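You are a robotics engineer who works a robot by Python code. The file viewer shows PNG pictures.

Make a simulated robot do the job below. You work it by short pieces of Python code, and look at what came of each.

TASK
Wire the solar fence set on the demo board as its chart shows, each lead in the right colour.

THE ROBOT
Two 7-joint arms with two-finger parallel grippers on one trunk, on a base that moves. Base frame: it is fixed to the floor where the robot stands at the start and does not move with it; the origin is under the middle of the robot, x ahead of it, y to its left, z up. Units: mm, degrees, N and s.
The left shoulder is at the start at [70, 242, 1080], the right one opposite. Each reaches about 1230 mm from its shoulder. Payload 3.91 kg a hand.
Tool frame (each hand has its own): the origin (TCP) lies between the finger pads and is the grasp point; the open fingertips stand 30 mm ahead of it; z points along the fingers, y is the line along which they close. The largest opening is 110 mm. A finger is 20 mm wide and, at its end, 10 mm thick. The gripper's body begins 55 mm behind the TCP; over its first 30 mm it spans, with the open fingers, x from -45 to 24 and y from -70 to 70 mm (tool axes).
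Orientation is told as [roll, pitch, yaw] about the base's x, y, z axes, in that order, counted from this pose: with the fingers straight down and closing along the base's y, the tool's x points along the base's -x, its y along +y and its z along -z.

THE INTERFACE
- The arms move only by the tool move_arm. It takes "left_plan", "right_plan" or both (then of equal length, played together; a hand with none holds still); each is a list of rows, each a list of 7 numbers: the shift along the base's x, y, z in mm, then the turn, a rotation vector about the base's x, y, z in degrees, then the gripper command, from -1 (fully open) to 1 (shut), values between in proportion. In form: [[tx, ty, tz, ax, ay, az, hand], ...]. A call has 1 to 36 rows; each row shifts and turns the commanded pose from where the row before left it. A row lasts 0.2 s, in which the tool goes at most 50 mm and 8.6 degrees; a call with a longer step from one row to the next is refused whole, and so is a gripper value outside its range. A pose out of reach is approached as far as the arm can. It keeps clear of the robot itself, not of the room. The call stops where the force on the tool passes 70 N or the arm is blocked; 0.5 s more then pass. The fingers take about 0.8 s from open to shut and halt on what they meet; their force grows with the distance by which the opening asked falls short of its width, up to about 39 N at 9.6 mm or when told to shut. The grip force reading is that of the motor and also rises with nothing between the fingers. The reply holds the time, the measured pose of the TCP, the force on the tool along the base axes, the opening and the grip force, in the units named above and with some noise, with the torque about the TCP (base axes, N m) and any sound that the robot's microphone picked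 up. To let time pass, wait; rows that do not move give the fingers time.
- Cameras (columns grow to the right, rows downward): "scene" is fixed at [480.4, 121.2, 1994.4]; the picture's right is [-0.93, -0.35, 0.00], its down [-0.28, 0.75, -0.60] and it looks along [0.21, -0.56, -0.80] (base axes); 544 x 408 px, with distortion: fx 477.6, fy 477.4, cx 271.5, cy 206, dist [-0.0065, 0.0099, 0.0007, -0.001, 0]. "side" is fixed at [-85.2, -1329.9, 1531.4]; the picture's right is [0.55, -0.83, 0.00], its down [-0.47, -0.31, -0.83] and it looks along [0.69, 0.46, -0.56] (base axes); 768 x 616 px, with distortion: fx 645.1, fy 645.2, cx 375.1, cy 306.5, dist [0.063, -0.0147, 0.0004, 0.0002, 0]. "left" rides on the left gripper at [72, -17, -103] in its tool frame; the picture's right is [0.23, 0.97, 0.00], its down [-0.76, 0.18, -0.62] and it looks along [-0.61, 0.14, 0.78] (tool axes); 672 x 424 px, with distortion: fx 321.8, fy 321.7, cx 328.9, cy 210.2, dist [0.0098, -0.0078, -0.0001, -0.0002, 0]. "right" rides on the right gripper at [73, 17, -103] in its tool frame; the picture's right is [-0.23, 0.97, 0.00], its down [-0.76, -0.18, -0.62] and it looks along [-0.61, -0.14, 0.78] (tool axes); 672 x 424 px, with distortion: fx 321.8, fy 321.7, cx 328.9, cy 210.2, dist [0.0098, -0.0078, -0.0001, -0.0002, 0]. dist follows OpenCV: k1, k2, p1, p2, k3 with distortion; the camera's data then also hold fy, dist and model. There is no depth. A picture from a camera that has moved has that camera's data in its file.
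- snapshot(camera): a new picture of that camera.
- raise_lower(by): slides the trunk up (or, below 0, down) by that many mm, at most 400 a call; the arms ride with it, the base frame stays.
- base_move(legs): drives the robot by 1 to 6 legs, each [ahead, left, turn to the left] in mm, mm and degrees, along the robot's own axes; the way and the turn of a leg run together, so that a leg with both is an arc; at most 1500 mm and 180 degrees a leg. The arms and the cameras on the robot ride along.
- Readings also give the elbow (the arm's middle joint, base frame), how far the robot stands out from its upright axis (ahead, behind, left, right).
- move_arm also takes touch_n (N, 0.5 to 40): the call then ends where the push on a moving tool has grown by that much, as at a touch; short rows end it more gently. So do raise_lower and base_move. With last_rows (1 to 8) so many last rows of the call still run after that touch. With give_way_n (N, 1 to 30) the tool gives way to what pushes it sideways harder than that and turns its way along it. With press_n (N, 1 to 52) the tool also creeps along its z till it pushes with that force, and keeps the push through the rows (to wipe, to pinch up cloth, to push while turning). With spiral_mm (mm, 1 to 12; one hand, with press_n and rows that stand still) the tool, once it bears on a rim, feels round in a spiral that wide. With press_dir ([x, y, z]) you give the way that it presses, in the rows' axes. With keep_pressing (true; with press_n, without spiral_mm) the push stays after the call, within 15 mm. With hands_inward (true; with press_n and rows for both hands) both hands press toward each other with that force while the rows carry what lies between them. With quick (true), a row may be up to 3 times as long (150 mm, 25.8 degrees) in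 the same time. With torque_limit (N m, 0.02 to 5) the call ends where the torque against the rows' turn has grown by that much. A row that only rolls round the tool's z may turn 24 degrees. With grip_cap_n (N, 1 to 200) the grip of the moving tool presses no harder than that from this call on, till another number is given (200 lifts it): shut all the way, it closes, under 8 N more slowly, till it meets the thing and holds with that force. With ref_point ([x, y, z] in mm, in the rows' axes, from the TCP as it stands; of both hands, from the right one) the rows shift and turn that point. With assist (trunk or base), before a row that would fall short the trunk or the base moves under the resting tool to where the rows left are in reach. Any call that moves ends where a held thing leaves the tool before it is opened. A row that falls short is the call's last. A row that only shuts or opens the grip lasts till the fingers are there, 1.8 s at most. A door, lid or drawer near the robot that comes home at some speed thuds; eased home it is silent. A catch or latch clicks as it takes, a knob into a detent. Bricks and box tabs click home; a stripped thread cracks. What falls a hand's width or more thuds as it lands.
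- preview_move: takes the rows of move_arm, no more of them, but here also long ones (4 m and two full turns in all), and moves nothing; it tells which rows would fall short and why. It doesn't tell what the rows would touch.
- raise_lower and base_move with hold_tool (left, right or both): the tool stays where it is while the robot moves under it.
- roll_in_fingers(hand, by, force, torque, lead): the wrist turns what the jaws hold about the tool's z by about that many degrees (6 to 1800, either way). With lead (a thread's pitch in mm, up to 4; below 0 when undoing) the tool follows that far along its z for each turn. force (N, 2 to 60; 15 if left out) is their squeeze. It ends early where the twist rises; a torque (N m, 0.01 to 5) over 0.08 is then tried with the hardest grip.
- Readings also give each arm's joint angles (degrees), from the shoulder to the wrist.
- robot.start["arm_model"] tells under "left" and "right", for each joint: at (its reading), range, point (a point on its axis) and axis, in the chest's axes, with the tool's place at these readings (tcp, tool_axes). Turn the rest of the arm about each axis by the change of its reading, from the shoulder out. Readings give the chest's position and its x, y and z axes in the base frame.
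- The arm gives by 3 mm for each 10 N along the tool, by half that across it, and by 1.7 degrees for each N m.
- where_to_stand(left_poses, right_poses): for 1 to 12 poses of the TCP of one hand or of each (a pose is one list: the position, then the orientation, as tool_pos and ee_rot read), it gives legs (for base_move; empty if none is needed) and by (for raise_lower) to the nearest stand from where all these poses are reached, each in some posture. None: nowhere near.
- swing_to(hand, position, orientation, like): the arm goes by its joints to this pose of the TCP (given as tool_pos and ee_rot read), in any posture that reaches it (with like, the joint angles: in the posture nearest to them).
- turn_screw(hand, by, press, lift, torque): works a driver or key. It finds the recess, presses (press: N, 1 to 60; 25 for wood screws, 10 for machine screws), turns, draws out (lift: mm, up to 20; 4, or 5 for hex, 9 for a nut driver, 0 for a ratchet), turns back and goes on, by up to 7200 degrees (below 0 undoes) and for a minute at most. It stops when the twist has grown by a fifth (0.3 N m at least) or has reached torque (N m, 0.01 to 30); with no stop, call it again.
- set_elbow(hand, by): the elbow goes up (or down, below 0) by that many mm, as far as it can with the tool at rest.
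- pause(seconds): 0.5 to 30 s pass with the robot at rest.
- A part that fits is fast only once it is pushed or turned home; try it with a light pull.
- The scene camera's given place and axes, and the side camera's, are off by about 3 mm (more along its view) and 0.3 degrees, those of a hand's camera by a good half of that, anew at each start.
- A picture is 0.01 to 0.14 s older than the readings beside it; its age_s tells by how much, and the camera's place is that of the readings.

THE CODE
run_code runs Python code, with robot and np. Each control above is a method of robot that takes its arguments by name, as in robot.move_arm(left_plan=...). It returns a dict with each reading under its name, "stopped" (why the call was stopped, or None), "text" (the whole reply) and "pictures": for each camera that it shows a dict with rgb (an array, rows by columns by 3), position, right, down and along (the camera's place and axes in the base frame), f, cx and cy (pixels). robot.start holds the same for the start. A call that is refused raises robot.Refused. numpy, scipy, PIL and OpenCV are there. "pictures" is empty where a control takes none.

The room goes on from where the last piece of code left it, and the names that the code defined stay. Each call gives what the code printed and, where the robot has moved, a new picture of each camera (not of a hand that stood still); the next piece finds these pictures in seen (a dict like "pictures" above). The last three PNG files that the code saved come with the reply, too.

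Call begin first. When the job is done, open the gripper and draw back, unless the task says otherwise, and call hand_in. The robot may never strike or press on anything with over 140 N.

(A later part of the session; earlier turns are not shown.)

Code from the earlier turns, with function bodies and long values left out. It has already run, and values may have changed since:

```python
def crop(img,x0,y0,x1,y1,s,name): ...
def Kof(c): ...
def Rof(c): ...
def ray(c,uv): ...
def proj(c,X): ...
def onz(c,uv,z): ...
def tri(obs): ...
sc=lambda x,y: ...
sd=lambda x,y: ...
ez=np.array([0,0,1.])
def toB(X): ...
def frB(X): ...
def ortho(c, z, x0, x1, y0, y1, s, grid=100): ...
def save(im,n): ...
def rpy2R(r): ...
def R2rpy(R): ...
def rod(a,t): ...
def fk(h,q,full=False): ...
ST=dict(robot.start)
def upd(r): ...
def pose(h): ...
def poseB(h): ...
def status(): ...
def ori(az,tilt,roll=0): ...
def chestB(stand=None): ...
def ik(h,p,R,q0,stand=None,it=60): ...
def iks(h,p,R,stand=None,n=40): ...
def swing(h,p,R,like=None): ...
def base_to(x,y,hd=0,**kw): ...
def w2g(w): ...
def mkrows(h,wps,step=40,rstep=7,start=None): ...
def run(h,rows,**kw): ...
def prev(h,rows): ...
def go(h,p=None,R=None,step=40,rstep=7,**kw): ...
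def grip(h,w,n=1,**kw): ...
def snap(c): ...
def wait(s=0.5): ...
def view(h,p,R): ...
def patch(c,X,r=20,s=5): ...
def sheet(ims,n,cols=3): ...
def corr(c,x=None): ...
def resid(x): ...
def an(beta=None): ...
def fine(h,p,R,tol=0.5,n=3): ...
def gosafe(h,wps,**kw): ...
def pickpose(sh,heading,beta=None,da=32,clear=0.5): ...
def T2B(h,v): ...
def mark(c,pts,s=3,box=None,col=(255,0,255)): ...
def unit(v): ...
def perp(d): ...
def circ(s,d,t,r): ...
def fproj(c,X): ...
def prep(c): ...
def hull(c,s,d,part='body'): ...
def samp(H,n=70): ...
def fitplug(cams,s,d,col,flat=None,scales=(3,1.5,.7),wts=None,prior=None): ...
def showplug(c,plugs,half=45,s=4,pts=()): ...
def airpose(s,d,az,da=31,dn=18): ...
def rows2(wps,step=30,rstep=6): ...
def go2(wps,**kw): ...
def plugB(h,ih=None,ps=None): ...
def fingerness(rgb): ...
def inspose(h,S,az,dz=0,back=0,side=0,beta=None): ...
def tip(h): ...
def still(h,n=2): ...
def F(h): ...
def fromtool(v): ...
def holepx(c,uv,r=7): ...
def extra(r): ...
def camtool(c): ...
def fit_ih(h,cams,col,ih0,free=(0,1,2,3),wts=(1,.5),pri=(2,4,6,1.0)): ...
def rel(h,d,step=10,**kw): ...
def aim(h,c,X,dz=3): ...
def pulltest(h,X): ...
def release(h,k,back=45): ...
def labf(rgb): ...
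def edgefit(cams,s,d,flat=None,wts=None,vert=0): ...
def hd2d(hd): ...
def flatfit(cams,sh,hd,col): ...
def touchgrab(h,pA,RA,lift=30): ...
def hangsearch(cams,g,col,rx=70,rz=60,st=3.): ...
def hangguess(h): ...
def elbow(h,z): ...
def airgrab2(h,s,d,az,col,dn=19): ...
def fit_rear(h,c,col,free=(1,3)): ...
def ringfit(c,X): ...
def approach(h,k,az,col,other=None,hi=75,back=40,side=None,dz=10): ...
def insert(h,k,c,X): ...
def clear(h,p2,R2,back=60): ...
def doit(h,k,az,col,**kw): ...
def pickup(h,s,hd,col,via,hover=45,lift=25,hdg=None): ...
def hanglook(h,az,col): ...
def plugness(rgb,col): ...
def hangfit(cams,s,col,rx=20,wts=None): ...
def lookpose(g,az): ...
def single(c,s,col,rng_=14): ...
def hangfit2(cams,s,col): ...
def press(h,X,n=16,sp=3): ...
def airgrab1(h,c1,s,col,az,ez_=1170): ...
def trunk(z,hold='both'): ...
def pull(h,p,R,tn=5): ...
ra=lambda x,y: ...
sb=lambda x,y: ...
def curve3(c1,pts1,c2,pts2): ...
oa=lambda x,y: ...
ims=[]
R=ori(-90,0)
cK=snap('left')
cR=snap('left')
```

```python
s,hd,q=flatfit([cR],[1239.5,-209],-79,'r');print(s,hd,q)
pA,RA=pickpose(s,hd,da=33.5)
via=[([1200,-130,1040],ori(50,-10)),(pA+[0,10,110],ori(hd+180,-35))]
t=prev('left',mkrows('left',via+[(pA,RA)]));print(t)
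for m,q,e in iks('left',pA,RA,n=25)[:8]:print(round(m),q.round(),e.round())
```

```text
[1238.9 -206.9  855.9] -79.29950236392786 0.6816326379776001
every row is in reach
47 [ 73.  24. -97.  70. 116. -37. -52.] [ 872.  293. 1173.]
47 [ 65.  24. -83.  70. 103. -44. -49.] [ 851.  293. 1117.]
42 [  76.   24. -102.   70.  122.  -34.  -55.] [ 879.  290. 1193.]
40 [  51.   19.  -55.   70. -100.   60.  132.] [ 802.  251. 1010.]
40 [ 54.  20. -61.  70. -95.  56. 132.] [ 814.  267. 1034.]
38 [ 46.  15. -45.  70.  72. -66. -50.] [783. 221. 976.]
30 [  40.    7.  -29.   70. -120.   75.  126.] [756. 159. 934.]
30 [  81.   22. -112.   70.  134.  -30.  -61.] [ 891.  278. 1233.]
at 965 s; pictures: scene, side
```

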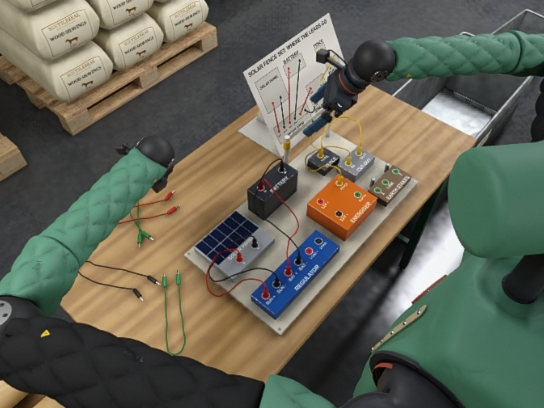

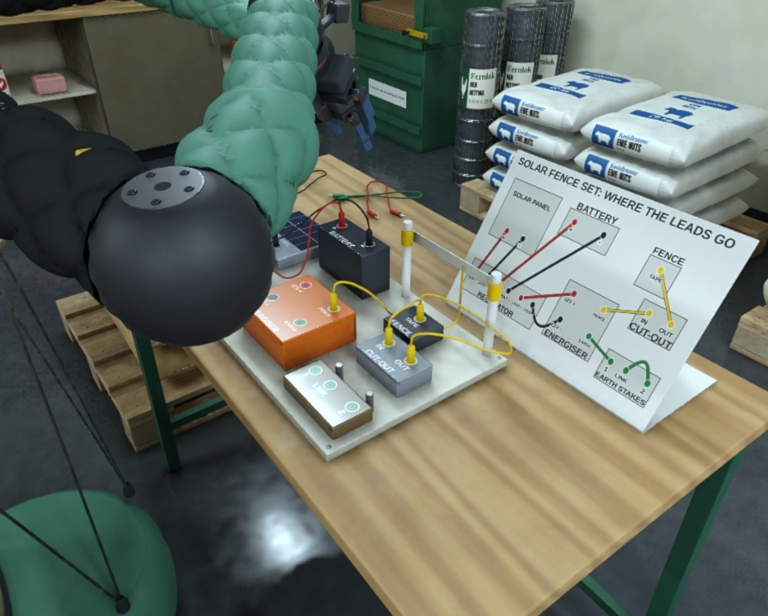

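```python
im=pickup('left',s,hd,'r',via);status()
if im and 9<ST['left_grip_width']<12:
    ok=gosafe('left',[([1235,-130,1000],ori(95,-25)),([1230,0,1060],ori(60,0))],step=12,rstep=4);wait()
    gosafe('right',[([1020,-300,1180],ori(45,35)),([1140,-190,1050],ori(50,45))],step=30);wait()
    status()
sheet(im,'a.png',3)
```

```text
refit [-0.5  0.1  0. ] 0.2 0.52
touch True [-1.6 -0.6 -1.1] [ 0.8 -0.2  1. ]
w 10.6 38.9 [-0.1 -0.1 -0.5]
w 10.6 [-0.3 -0.9  0.7]
[33.  23.   0.  -0.3]
left B [1230.3 -173.4  902.1] z [0.14, -0.7, -0.7] x [-0.13, 0.69, -0.71] F [-0.6, -0.7, 0.7] w 10.6 38.8 q [65.4, 24.6, -80.2, 71.5, -79.8, 45.6, 133.5] elbB [ 835.8  299.5 1122.2]
right B [ 901.  -451.8 1221. ] z [0.5, 0.29, -0.82] x [0.71, 0.41, 0.58] F [-0.1, 0.0, -0.1] w 109.8 0.0 q [77.2, 78.7, -68.8, 136.3, -102.2, 66.3, 28.6] elbB [ 488.9 -892.  1312.1]
base [ 294.4 -122.3] -1.193022560553004 chestB [ 307.  -128.5 1329.3] t 981.8 stopped None
left B [1232.1   -0.2 1061. ] z [-0.0, 0.0, -1.0] x [0.5, 0.86, 0.0] F [0.1, 0.7, 0.3] w 10.6 38.7 q [88.2, 30.0, -94.6, 77.2, -90.7, 84.0, 108.1] elbB [ 860.5  348.  1309.5]
right B [1141.7 -188.8 1046.8] z [0.45, 0.54, -0.71] x [0.46, 0.54, 0.7] F [-0.3, 0.9, 0.2] w 109.8 0.0 q [67.6, 40.9, -75.8, 104.0, -116.1, 49.0, 13.1] elbB [ 757.9 -698.9 1171.9]
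base [ 294.4 -122.3] -1.193022560553004 chestB [ 311.5 -125.5 1330.4] t 990.6 stopped None
at 991 s; pictures: scene, right, left, side, a.png
```

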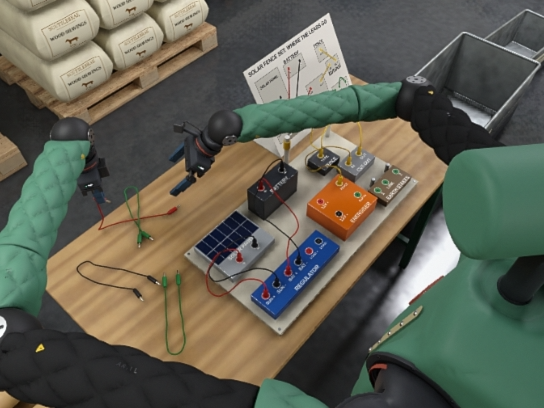

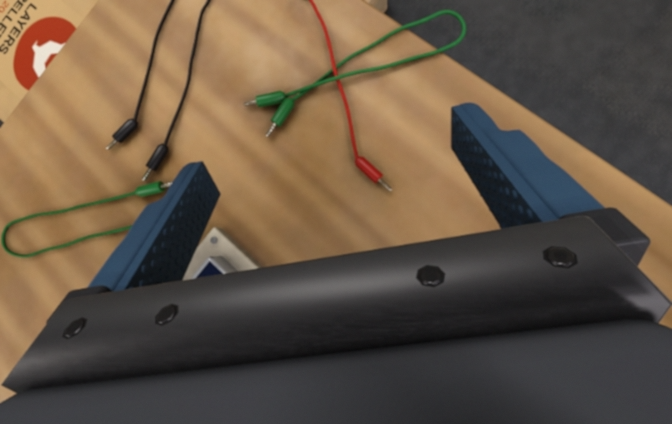

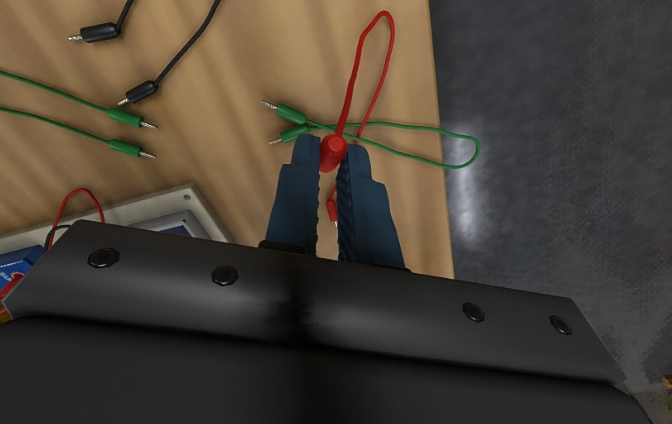

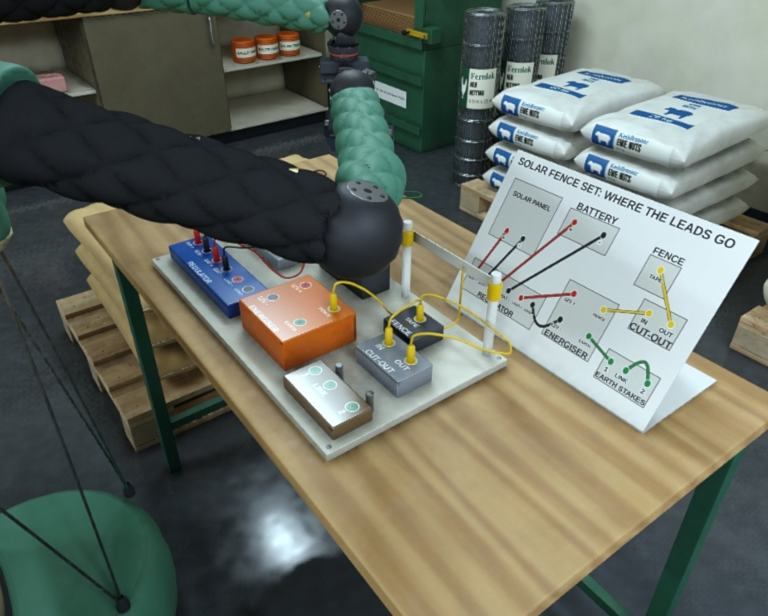

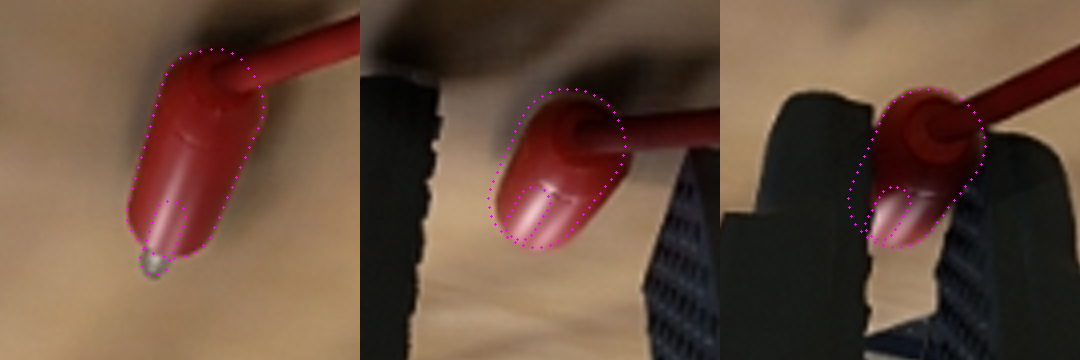

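```python
ims=[]
for p,az in (([1200,40,1130],40),([1185,50,1190],30),([1185,35,1235],30),([1190,15,1275],30)):
    ok=pull('left',p,ori(az,0),4);wait();ims.append(mark(snap('right'),[],2,(150,0,520,240)))
    if not ok: break
sheet(ims,'a.png',2)
```

```text
[] [-0.8 -0.3 -0.2]
[] [-1.2  0.2 -0.2]
[] [ 0.4 -0.  -0.9]
[] [-0.3  0.4 -0.4]
at 1007 s; pictures: scene, left, side, a.png
```

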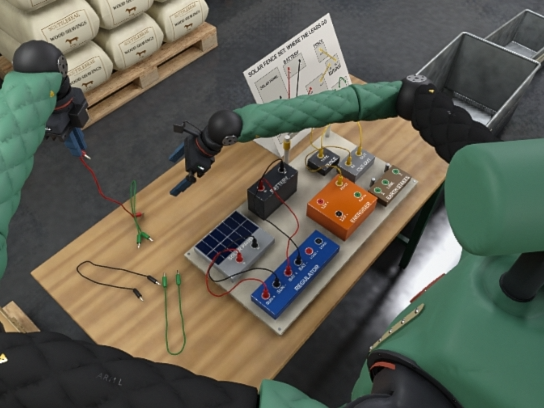

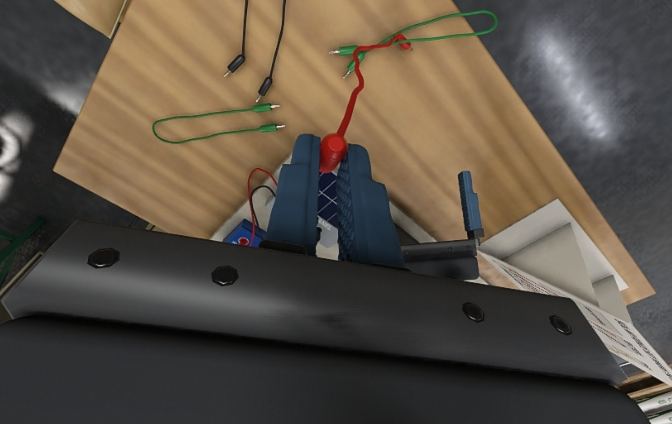

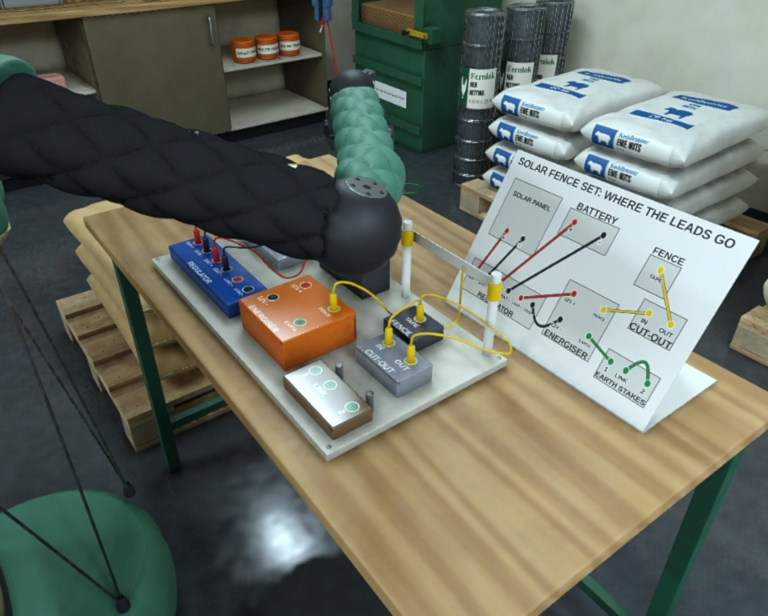

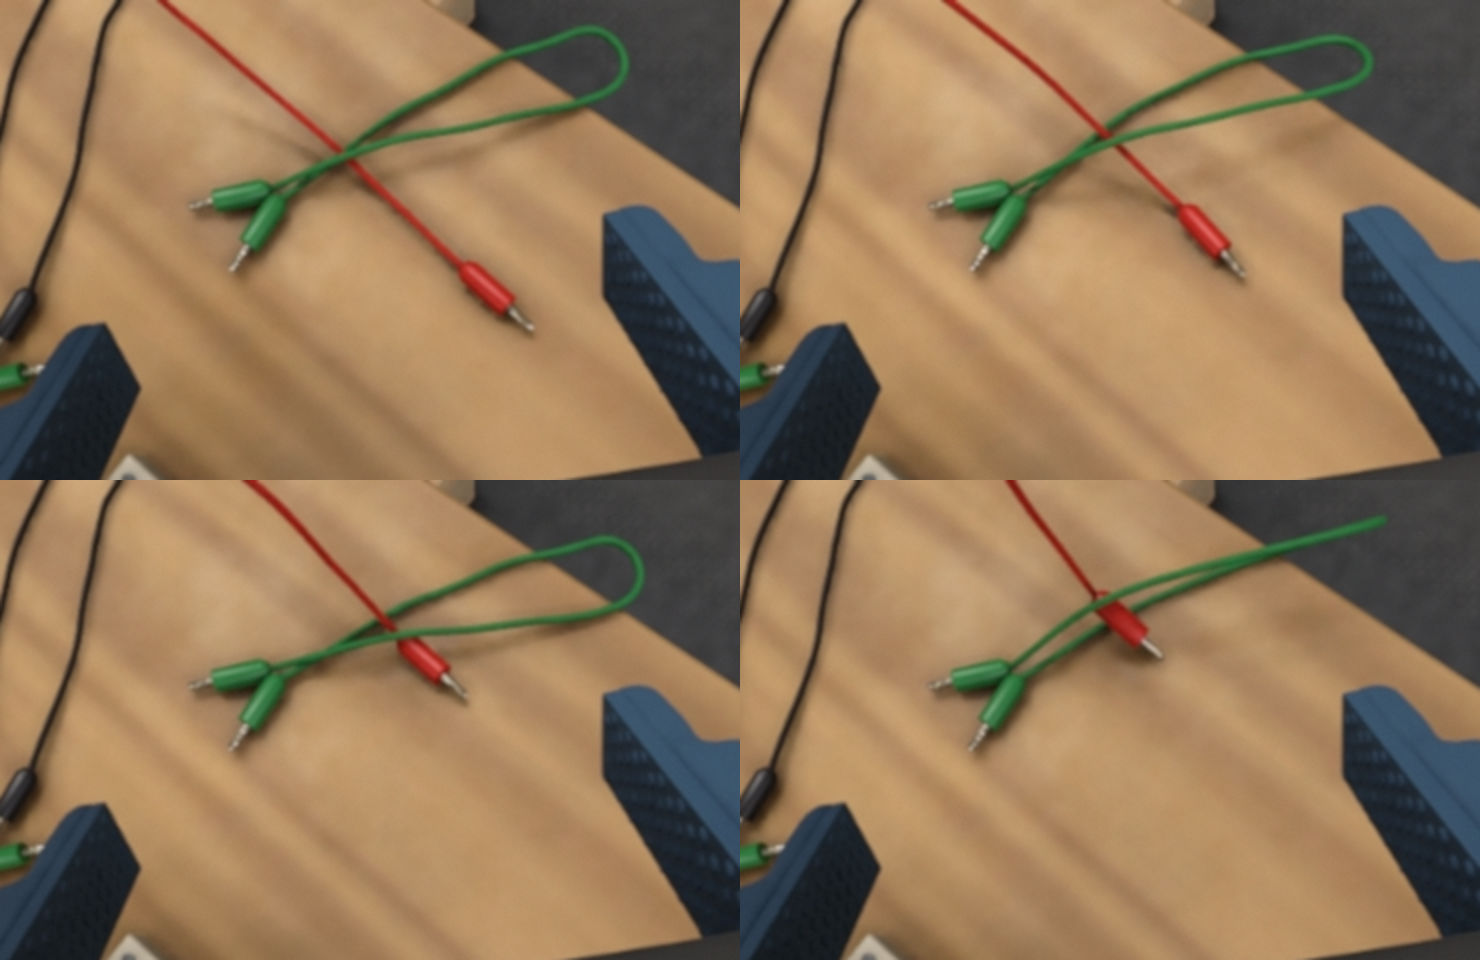

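```python
ims=[]
for p,az in (([1195,0,1295],30),([1195,-10,1315],30)):
    ok=pull('left',p,ori(az,0),4);wait();ims.append(mark(snap('right'),[],2,(150,0,520,240)))
    if not ok: break
sheet(ims,'a.png',2)
```

```text
[] [ 0.5  1.3 -1.1]
[] [-0.4 -0.1 -1. ]
at 1014 s; pictures: scene, left, side, a.png
```

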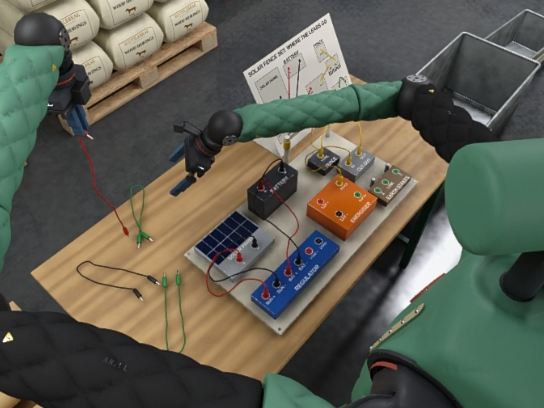

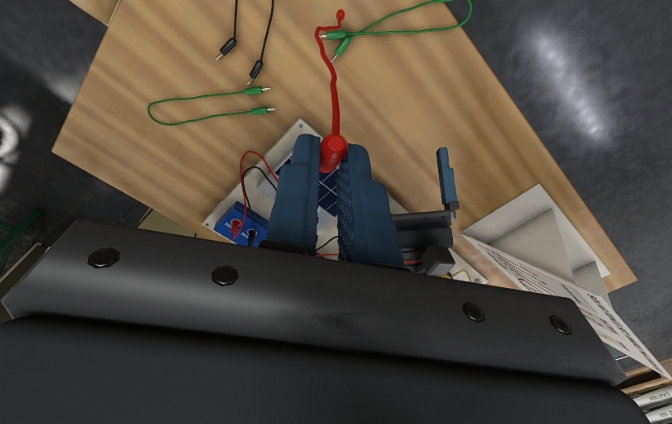

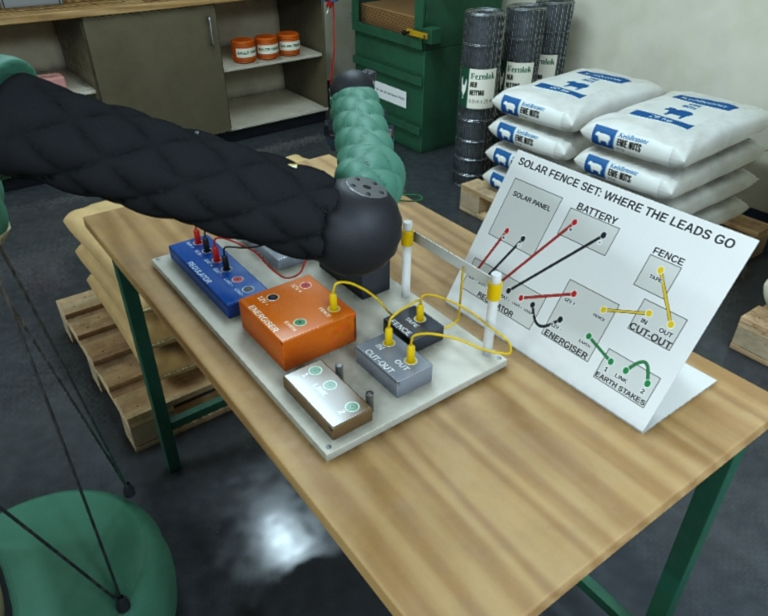

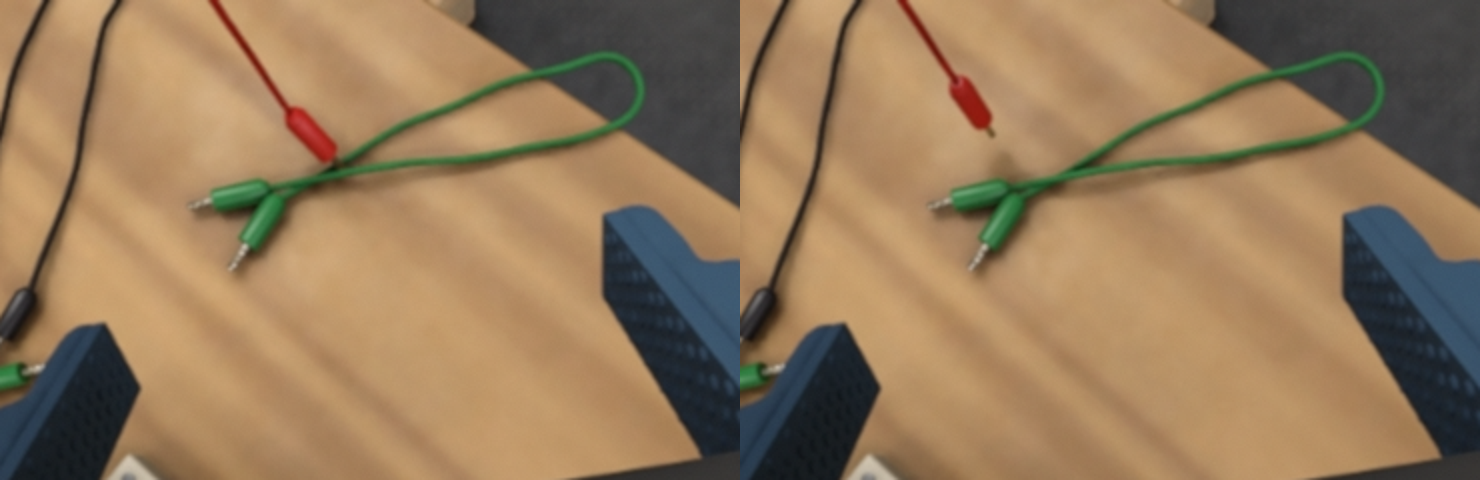

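```python
gosafe('left',[([1170,40,1425],ori(10,5))],step=12,rstep=3)
gosafe('right',[([1020,-300,1200],ori(40,35)),([900,-400,1200],ori(35,40))])
gosafe('left',[([1030,140,1435],ori(-40,5))],step=12,rstep=4)
base_to(100,-200)
gosafe('left',[([790,60,1425],ori(-40,5))],step=12)
c1,s,q=hanglook('right',45,'r')
if q>.5:
    s,d,c3,im=airgrab1('right',c1,s,'r',45);sheet(im,'a.png',4)
status()
```

```text
guess [ 835.8   26.  1015.7] found [ 783.8   91.  1024.7] 0.35032961421542697 elb [ 615.9 -647.8 1095.8]
left B [ 793.6   64.7 1420.5] z [0.07, -0.06, -1.0] x [0.76, -0.64, 0.09] F [-0.1, -1.1, -1.0] w 10.6 38.8 q [105.2, 53.3, -76.8, 109.5, -74.2, 105.5, 19.5] elbB [ 506.7  456.2 1434. ]
right B [ 764.6  -44.9 1068.3] z [0.58, 0.58, -0.57] x [0.4, 0.41, 0.82] F [0.6, 0.0, -0.7] w 46.4 0.1 q [61.1, 26.7, -78.2, 122.0, -154.4, 63.2, 51.0] elbB [ 615.9 -647.8 1095.8]
base [  99.1 -199.7] 0.5069774394469952 chestB [ 113.2 -197.1 1331. ] t 1037.8 stopped None
at 1038 s; pictures: scene, right, left, side
```

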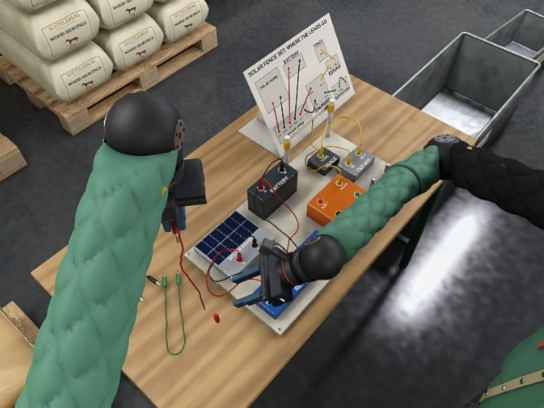

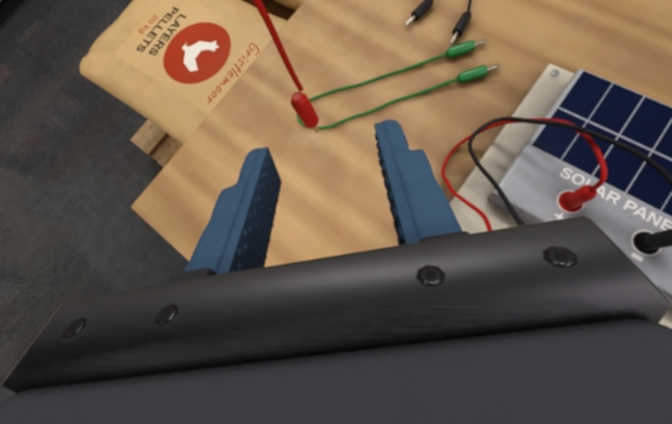

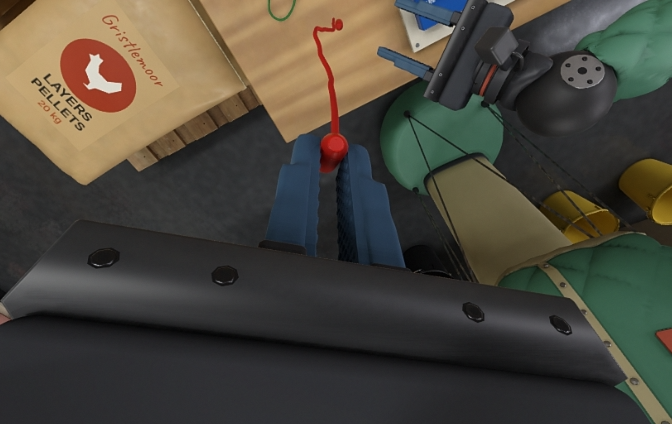

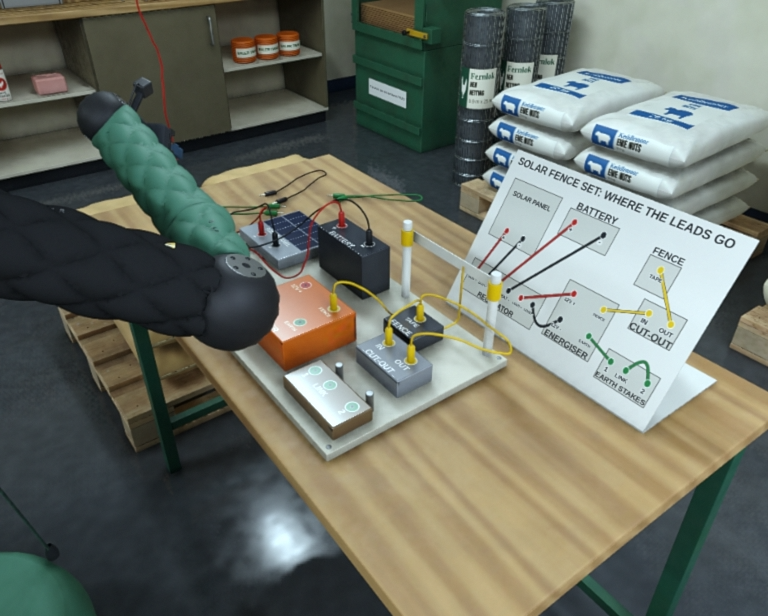

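```python
wait(1);cs=snap('scene');cr=snap('right');cl=snap('left');cd=snap('side')
sheet([mark(cs,[],6,(150,210,250,335)),mark(cr,[],5,(240,0,360,150)),mark(cl,[],4,(260,0,410,188))],'a.png',3)
print(ST['left_wrist_force'])
```

```text
[-0.9, 0.4, -0.3]
at 1045 s; pictures: scene, side, a.png
```

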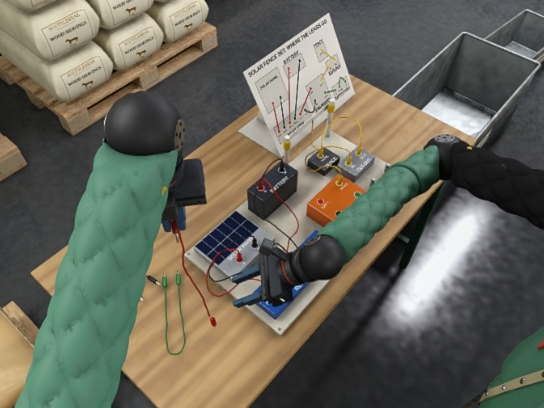

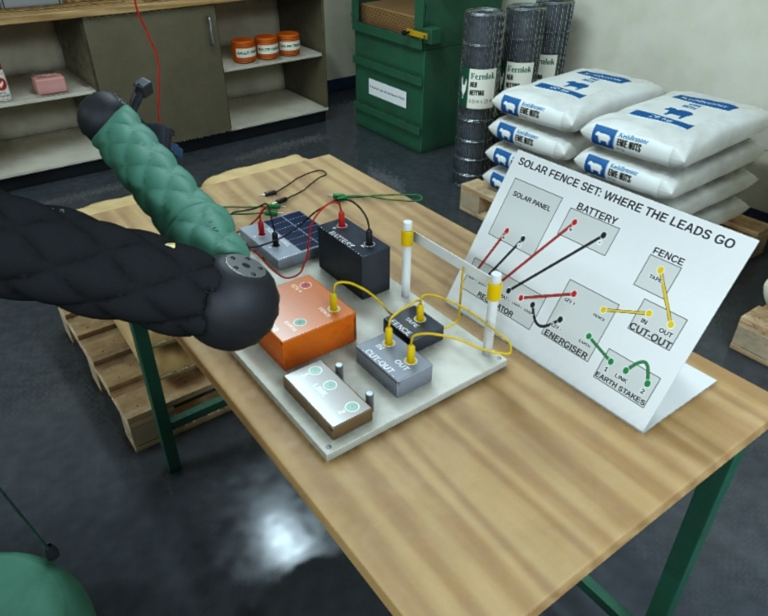

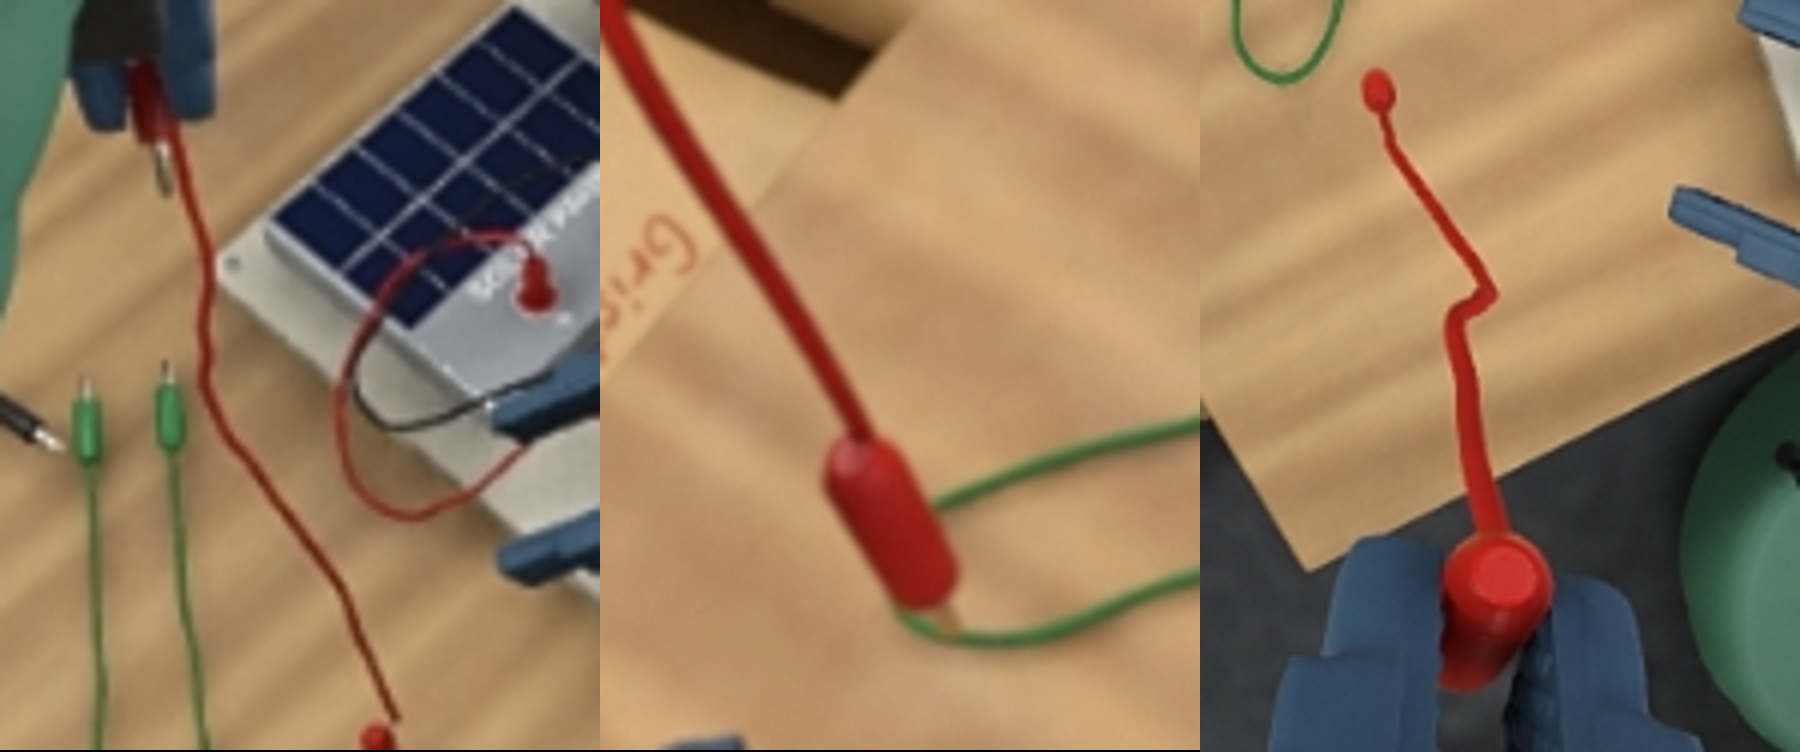

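```python
import inspect
status()
```

```text
left B [ 793.6   64.7 1420.5] z [0.07, -0.06, -1.0] x [0.76, -0.64, 0.09] F [-0.9, 0.4, -0.3] w 10.6 39.3 q [105.2, 53.3, -76.8, 109.5, -74.2, 105.5, 19.5] elbB [ 506.7  456.2 1434. ]
right B [ 764.6  -44.9 1068.3] z [0.58, 0.58, -0.57] x [0.4, 0.41, 0.82] F [0.3, 0.3, 0.0] w 46.4 0.1 q [61.1, 26.7, -78.2, 122.0, -154.4, 63.2, 51.0] elbB [ 615.9 -647.8 1095.8]
base [  99.1 -199.7] 0.5069774394469952 chestB [ 113.2 -197.1 1331. ] t 1042.9 stopped None
at 1045 s; pictures: none, as the robot has not moved
```

```python
from PIL import Image
ims=[];ims2=[]
for i in range(6):
    r=robot.pause(seconds=1.0)
    c=snap('right');d=snap('side')
    ims.append(c['rgb'][0:200,220:400]);
    px=fproj(prep(d),np.array([[800,25,1000.]]))[0].astype(int)
    ims2.append(d['rgb'][px[1]-50:px[1]+50,px[0]-45:px[0]+45])
    print(r.get('time'),r['text'][:80])
A=np.hstack(ims);B_=np.hstack([np.array(Image.fromarray(i).resize((180,200),Image.BICUBIC)) for i in ims2])
Image.fromarray(np.vstack([A,B_])).resize((1620,600),Image.BICUBIC).save('/tmp/a.png')
Image.fromarray(snap('right')['rgb']).save('/tmp/b.png')
Image.fromarray(snap('left')['rgb']).save('/tmp/c.png')
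```

```text
1049.2 time: 1049.2
left_tool_pos: [766.7, -214.7, 1420.5]
left_ee_rot: [0.0, 5.1, 119.
1051.4 time: 1051.4
left_tool_pos: [766.7, -214.7, 1420.5]
left_ee_rot: [0.0, 5.1, 119.
1052.4 time: 1052.4
left_tool_pos: [766.7, -214.7, 1420.5]
left_ee_rot: [0.0, 5.1, 119.
1053.4 time: 1053.4
left_tool_pos: [766.7, -214.7, 1420.5]
left_ee_rot: [0.0, 5.1, 119.
1054.4 time: 1054.4
left_tool_pos: [766.7, -214.7, 1420.5]
left_ee_rot: [0.0, 5.1, 119.
1055.4 time: 1055.4
left_tool_pos: [766.7, -214.7, 1420.5]
left_ee_rot: [0.0, 5.1, 119.
at 1055 s; pictures: scene, side, a.png, b.png, c.png
```

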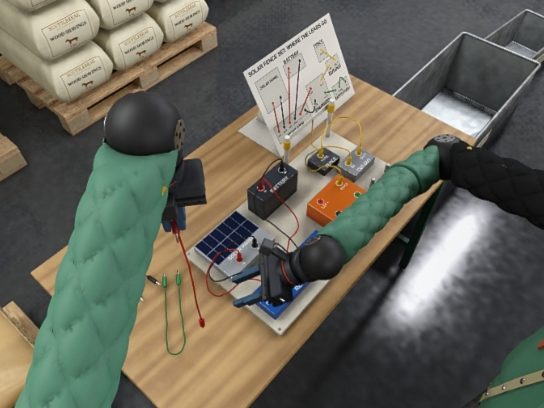

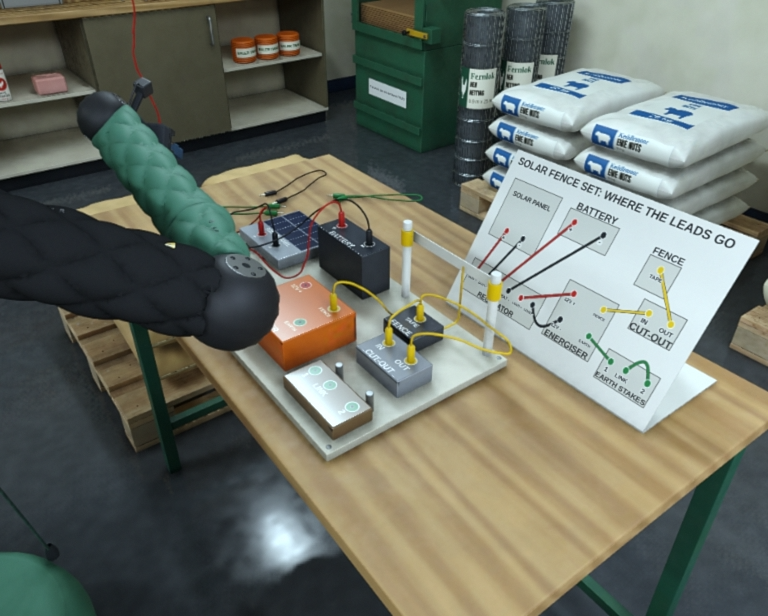

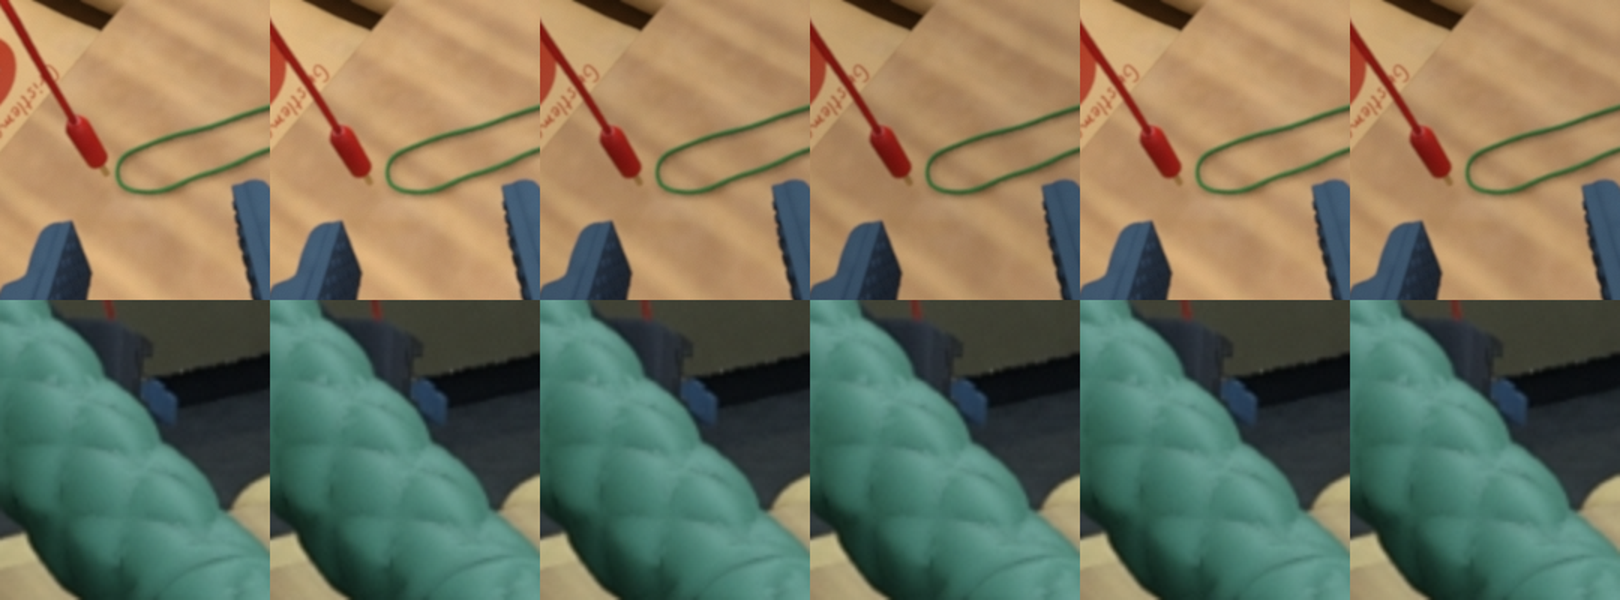

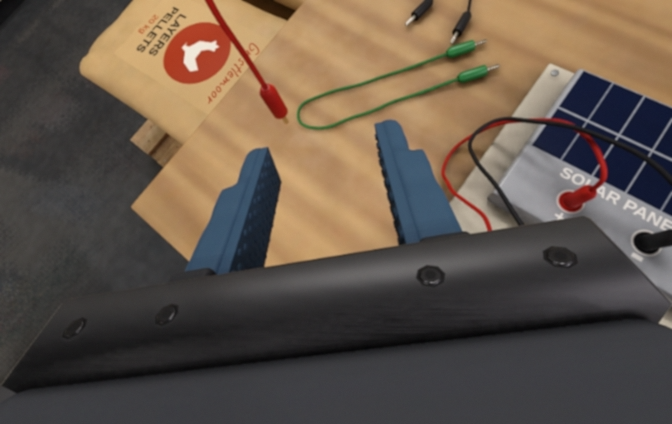

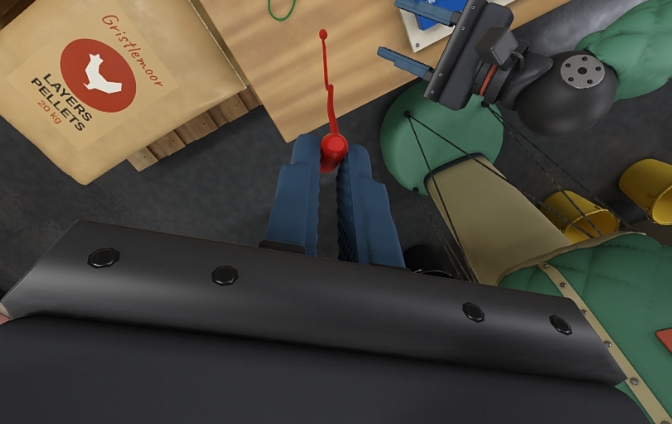

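```python
cl=snap('left');cr=snap('right');cs=snap('scene');cd=snap('side')
Image.fromarray(cl['rgb'][10:200,260:400]).resize((700,950),Image.BICUBIC).save('/tmp/a.png')
Image.fromarray(cs['rgb'][190:340,140:240]).resize((600,900),Image.BICUBIC).save('/tmp/b.png')
```

```text
at 1055 s; pictures: a.png, b.png
```

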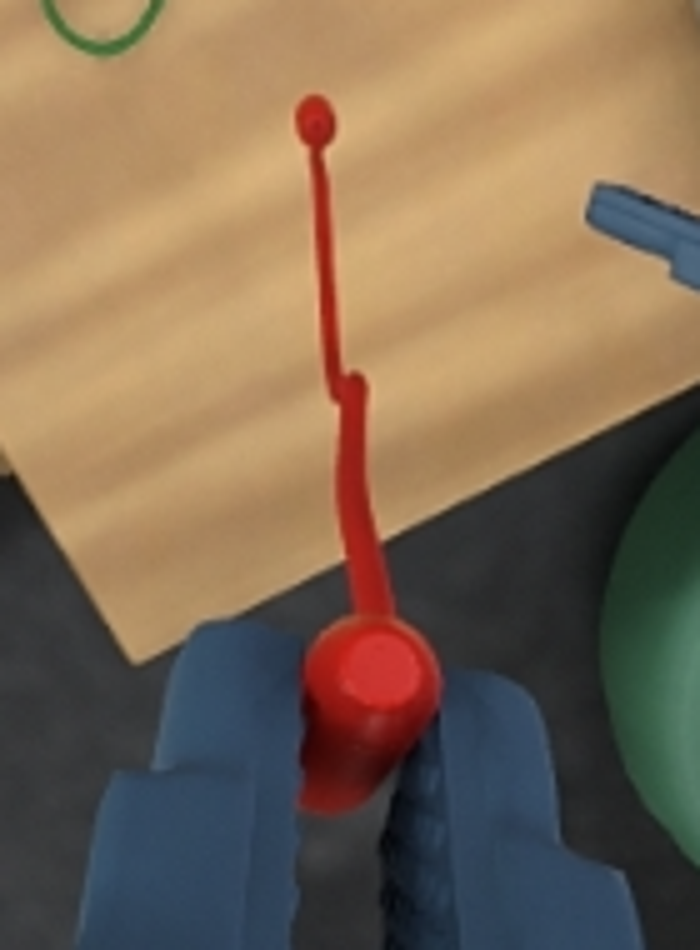

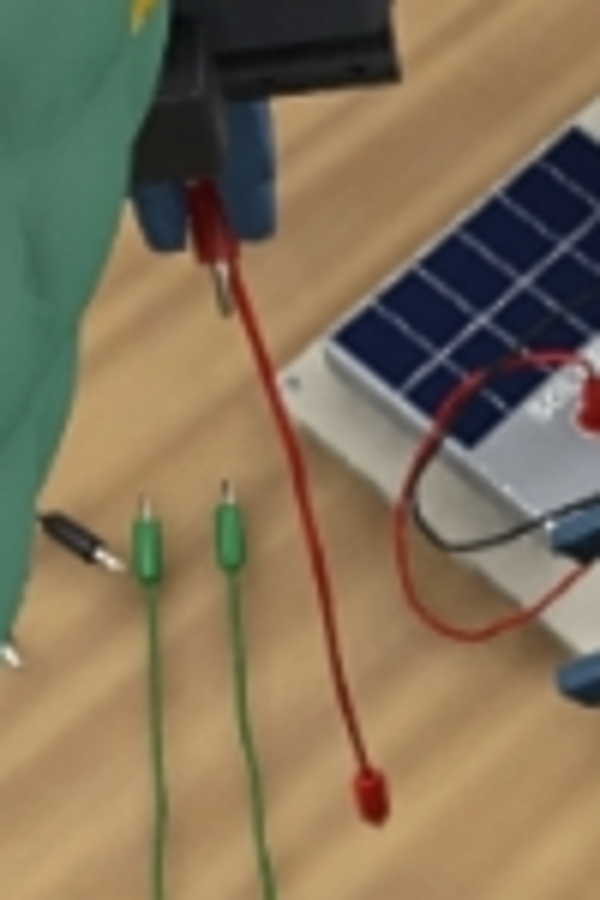

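```python
X,e=tri([(cr,(275,105)),(cs,(202,323)),(cl,(323,34))]);print(X,e)
s,q=hangsearch([cr,cs],X-[0,0,15],'r',rx=20,rz=20,st=1.5);print(s,q)
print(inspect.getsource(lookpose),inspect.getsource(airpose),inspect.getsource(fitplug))
s2,d2,q2=fitplug([cr,cs,cl],s,-ez,'r');print(s2,d2,q2)
sheet([showplug(cr,[(s2,d2)]),showplug(cs,[(s2,d2)],18,10),showplug(cl,[(s2,d2)],18,10)])
```

```text
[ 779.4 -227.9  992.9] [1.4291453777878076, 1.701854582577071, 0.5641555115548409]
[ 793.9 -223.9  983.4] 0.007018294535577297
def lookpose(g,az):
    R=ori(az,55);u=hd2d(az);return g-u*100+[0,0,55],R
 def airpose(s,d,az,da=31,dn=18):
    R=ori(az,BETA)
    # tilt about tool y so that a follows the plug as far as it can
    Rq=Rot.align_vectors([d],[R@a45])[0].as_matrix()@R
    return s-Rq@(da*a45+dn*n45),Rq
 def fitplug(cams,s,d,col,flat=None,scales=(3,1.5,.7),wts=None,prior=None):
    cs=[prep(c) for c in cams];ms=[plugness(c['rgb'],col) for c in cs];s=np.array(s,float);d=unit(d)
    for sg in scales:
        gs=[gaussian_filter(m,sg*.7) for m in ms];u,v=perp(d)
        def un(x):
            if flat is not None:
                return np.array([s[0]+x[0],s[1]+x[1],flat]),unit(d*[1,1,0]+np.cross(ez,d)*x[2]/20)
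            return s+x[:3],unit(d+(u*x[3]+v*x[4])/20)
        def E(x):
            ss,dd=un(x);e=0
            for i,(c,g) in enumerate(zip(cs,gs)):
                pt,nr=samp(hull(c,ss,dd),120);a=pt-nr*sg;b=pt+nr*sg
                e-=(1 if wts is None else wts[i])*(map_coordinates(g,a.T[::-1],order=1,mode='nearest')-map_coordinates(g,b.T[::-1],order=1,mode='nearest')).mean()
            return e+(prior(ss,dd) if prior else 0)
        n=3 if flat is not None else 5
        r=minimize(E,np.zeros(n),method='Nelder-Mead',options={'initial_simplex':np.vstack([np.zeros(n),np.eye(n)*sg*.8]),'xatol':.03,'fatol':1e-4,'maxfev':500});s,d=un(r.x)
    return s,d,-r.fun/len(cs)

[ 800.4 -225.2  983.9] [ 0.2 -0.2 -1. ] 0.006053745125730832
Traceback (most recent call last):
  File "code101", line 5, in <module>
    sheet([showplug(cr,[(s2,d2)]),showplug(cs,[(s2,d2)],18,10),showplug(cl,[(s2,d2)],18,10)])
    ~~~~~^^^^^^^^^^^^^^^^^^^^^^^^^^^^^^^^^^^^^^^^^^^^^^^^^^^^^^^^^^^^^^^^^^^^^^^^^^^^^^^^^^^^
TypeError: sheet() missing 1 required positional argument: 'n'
at 1055 s; pictures: none, as the robot has not moved
```

```python
XB=toB(X);print(XB)
s,q=hangsearch([cr,cs],XB-[0,0,15],'r',rx=20,rz=20,st=1.5);print(s,q)
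s2,d2,q2=fitplug([cr,cs,cl],s,-ez,'r');print(s2,d2,q2)
sheet([showplug(cr,[(s2,d2)]),showplug(cs,[(s2,d2)],18,10),showplug(cl,[(s2,d2)],18,10)],'/tmp/a.png')
```

```text
[810.   56.8 992.9]
[811.   54.8 981.9] 0.8629389001528422
[810.8  56.1 979.1] [-0.  0. -1.] 0.4059351285298665
at 1055 s; pictures: a.png
```

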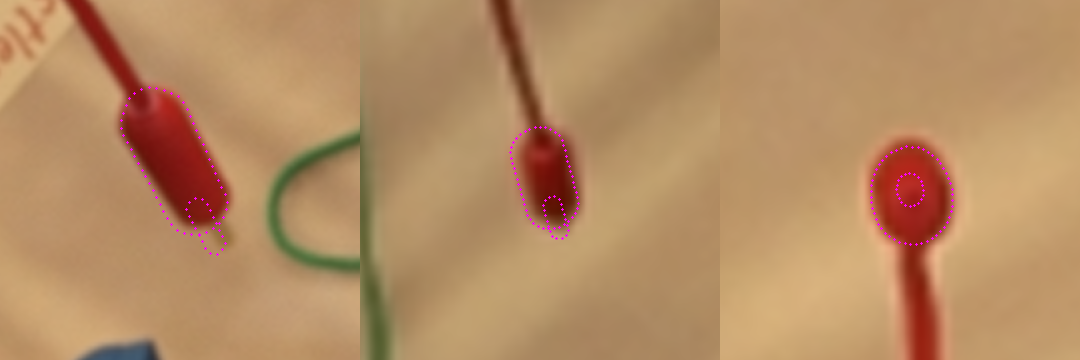

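```python
s=np.array([811,55.3,980.5])
s,d,c3,im=airgrab1('right',cr,s,'r',45);sheet(im,'/tmp/a.png',4);status()
```

```text
right miss 0.9 depth 8.3 (np.float32(0.93), np.float64(1.0))
   right miss 0.7 depth 3.1 (np.float32(0.95), np.float64(0.9))
   scene miss 1.8 depth -0.1 (np.float32(0.44), 0)
   ('side', 'skip', np.float32(0.0))
hang [811.7  56.2 978.6]
left B [ 793.1   64.7 1420.1] z [0.07, -0.06, -1.0] x [0.76, -0.64, 0.09] F [-1.2, -0.1, -0.6] w 10.6 39.1 q [105.2, 53.2, -76.8, 109.6, -74.2, 105.5, 19.6] elbB [ 505.2  455.5 1432.2]
right B [ 766.8   11.2 1014.7] z [0.5, 0.5, -0.71] x [0.5, 0.5, 0.71] F [0.1, 0.2, 0.2] w 46.4 0.0 q [70.2, 19.8, -90.2, 114.1, -147.3, 63.5, 58.2] elbB [ 666.7 -587.9 1154.7]
base [  99.1 -199.7] 0.5069774394469952 chestB [ 113.8 -196.  1332.6] t 1059.8 stopped None
at 1060 s; pictures: scene, right, side, a.png
```

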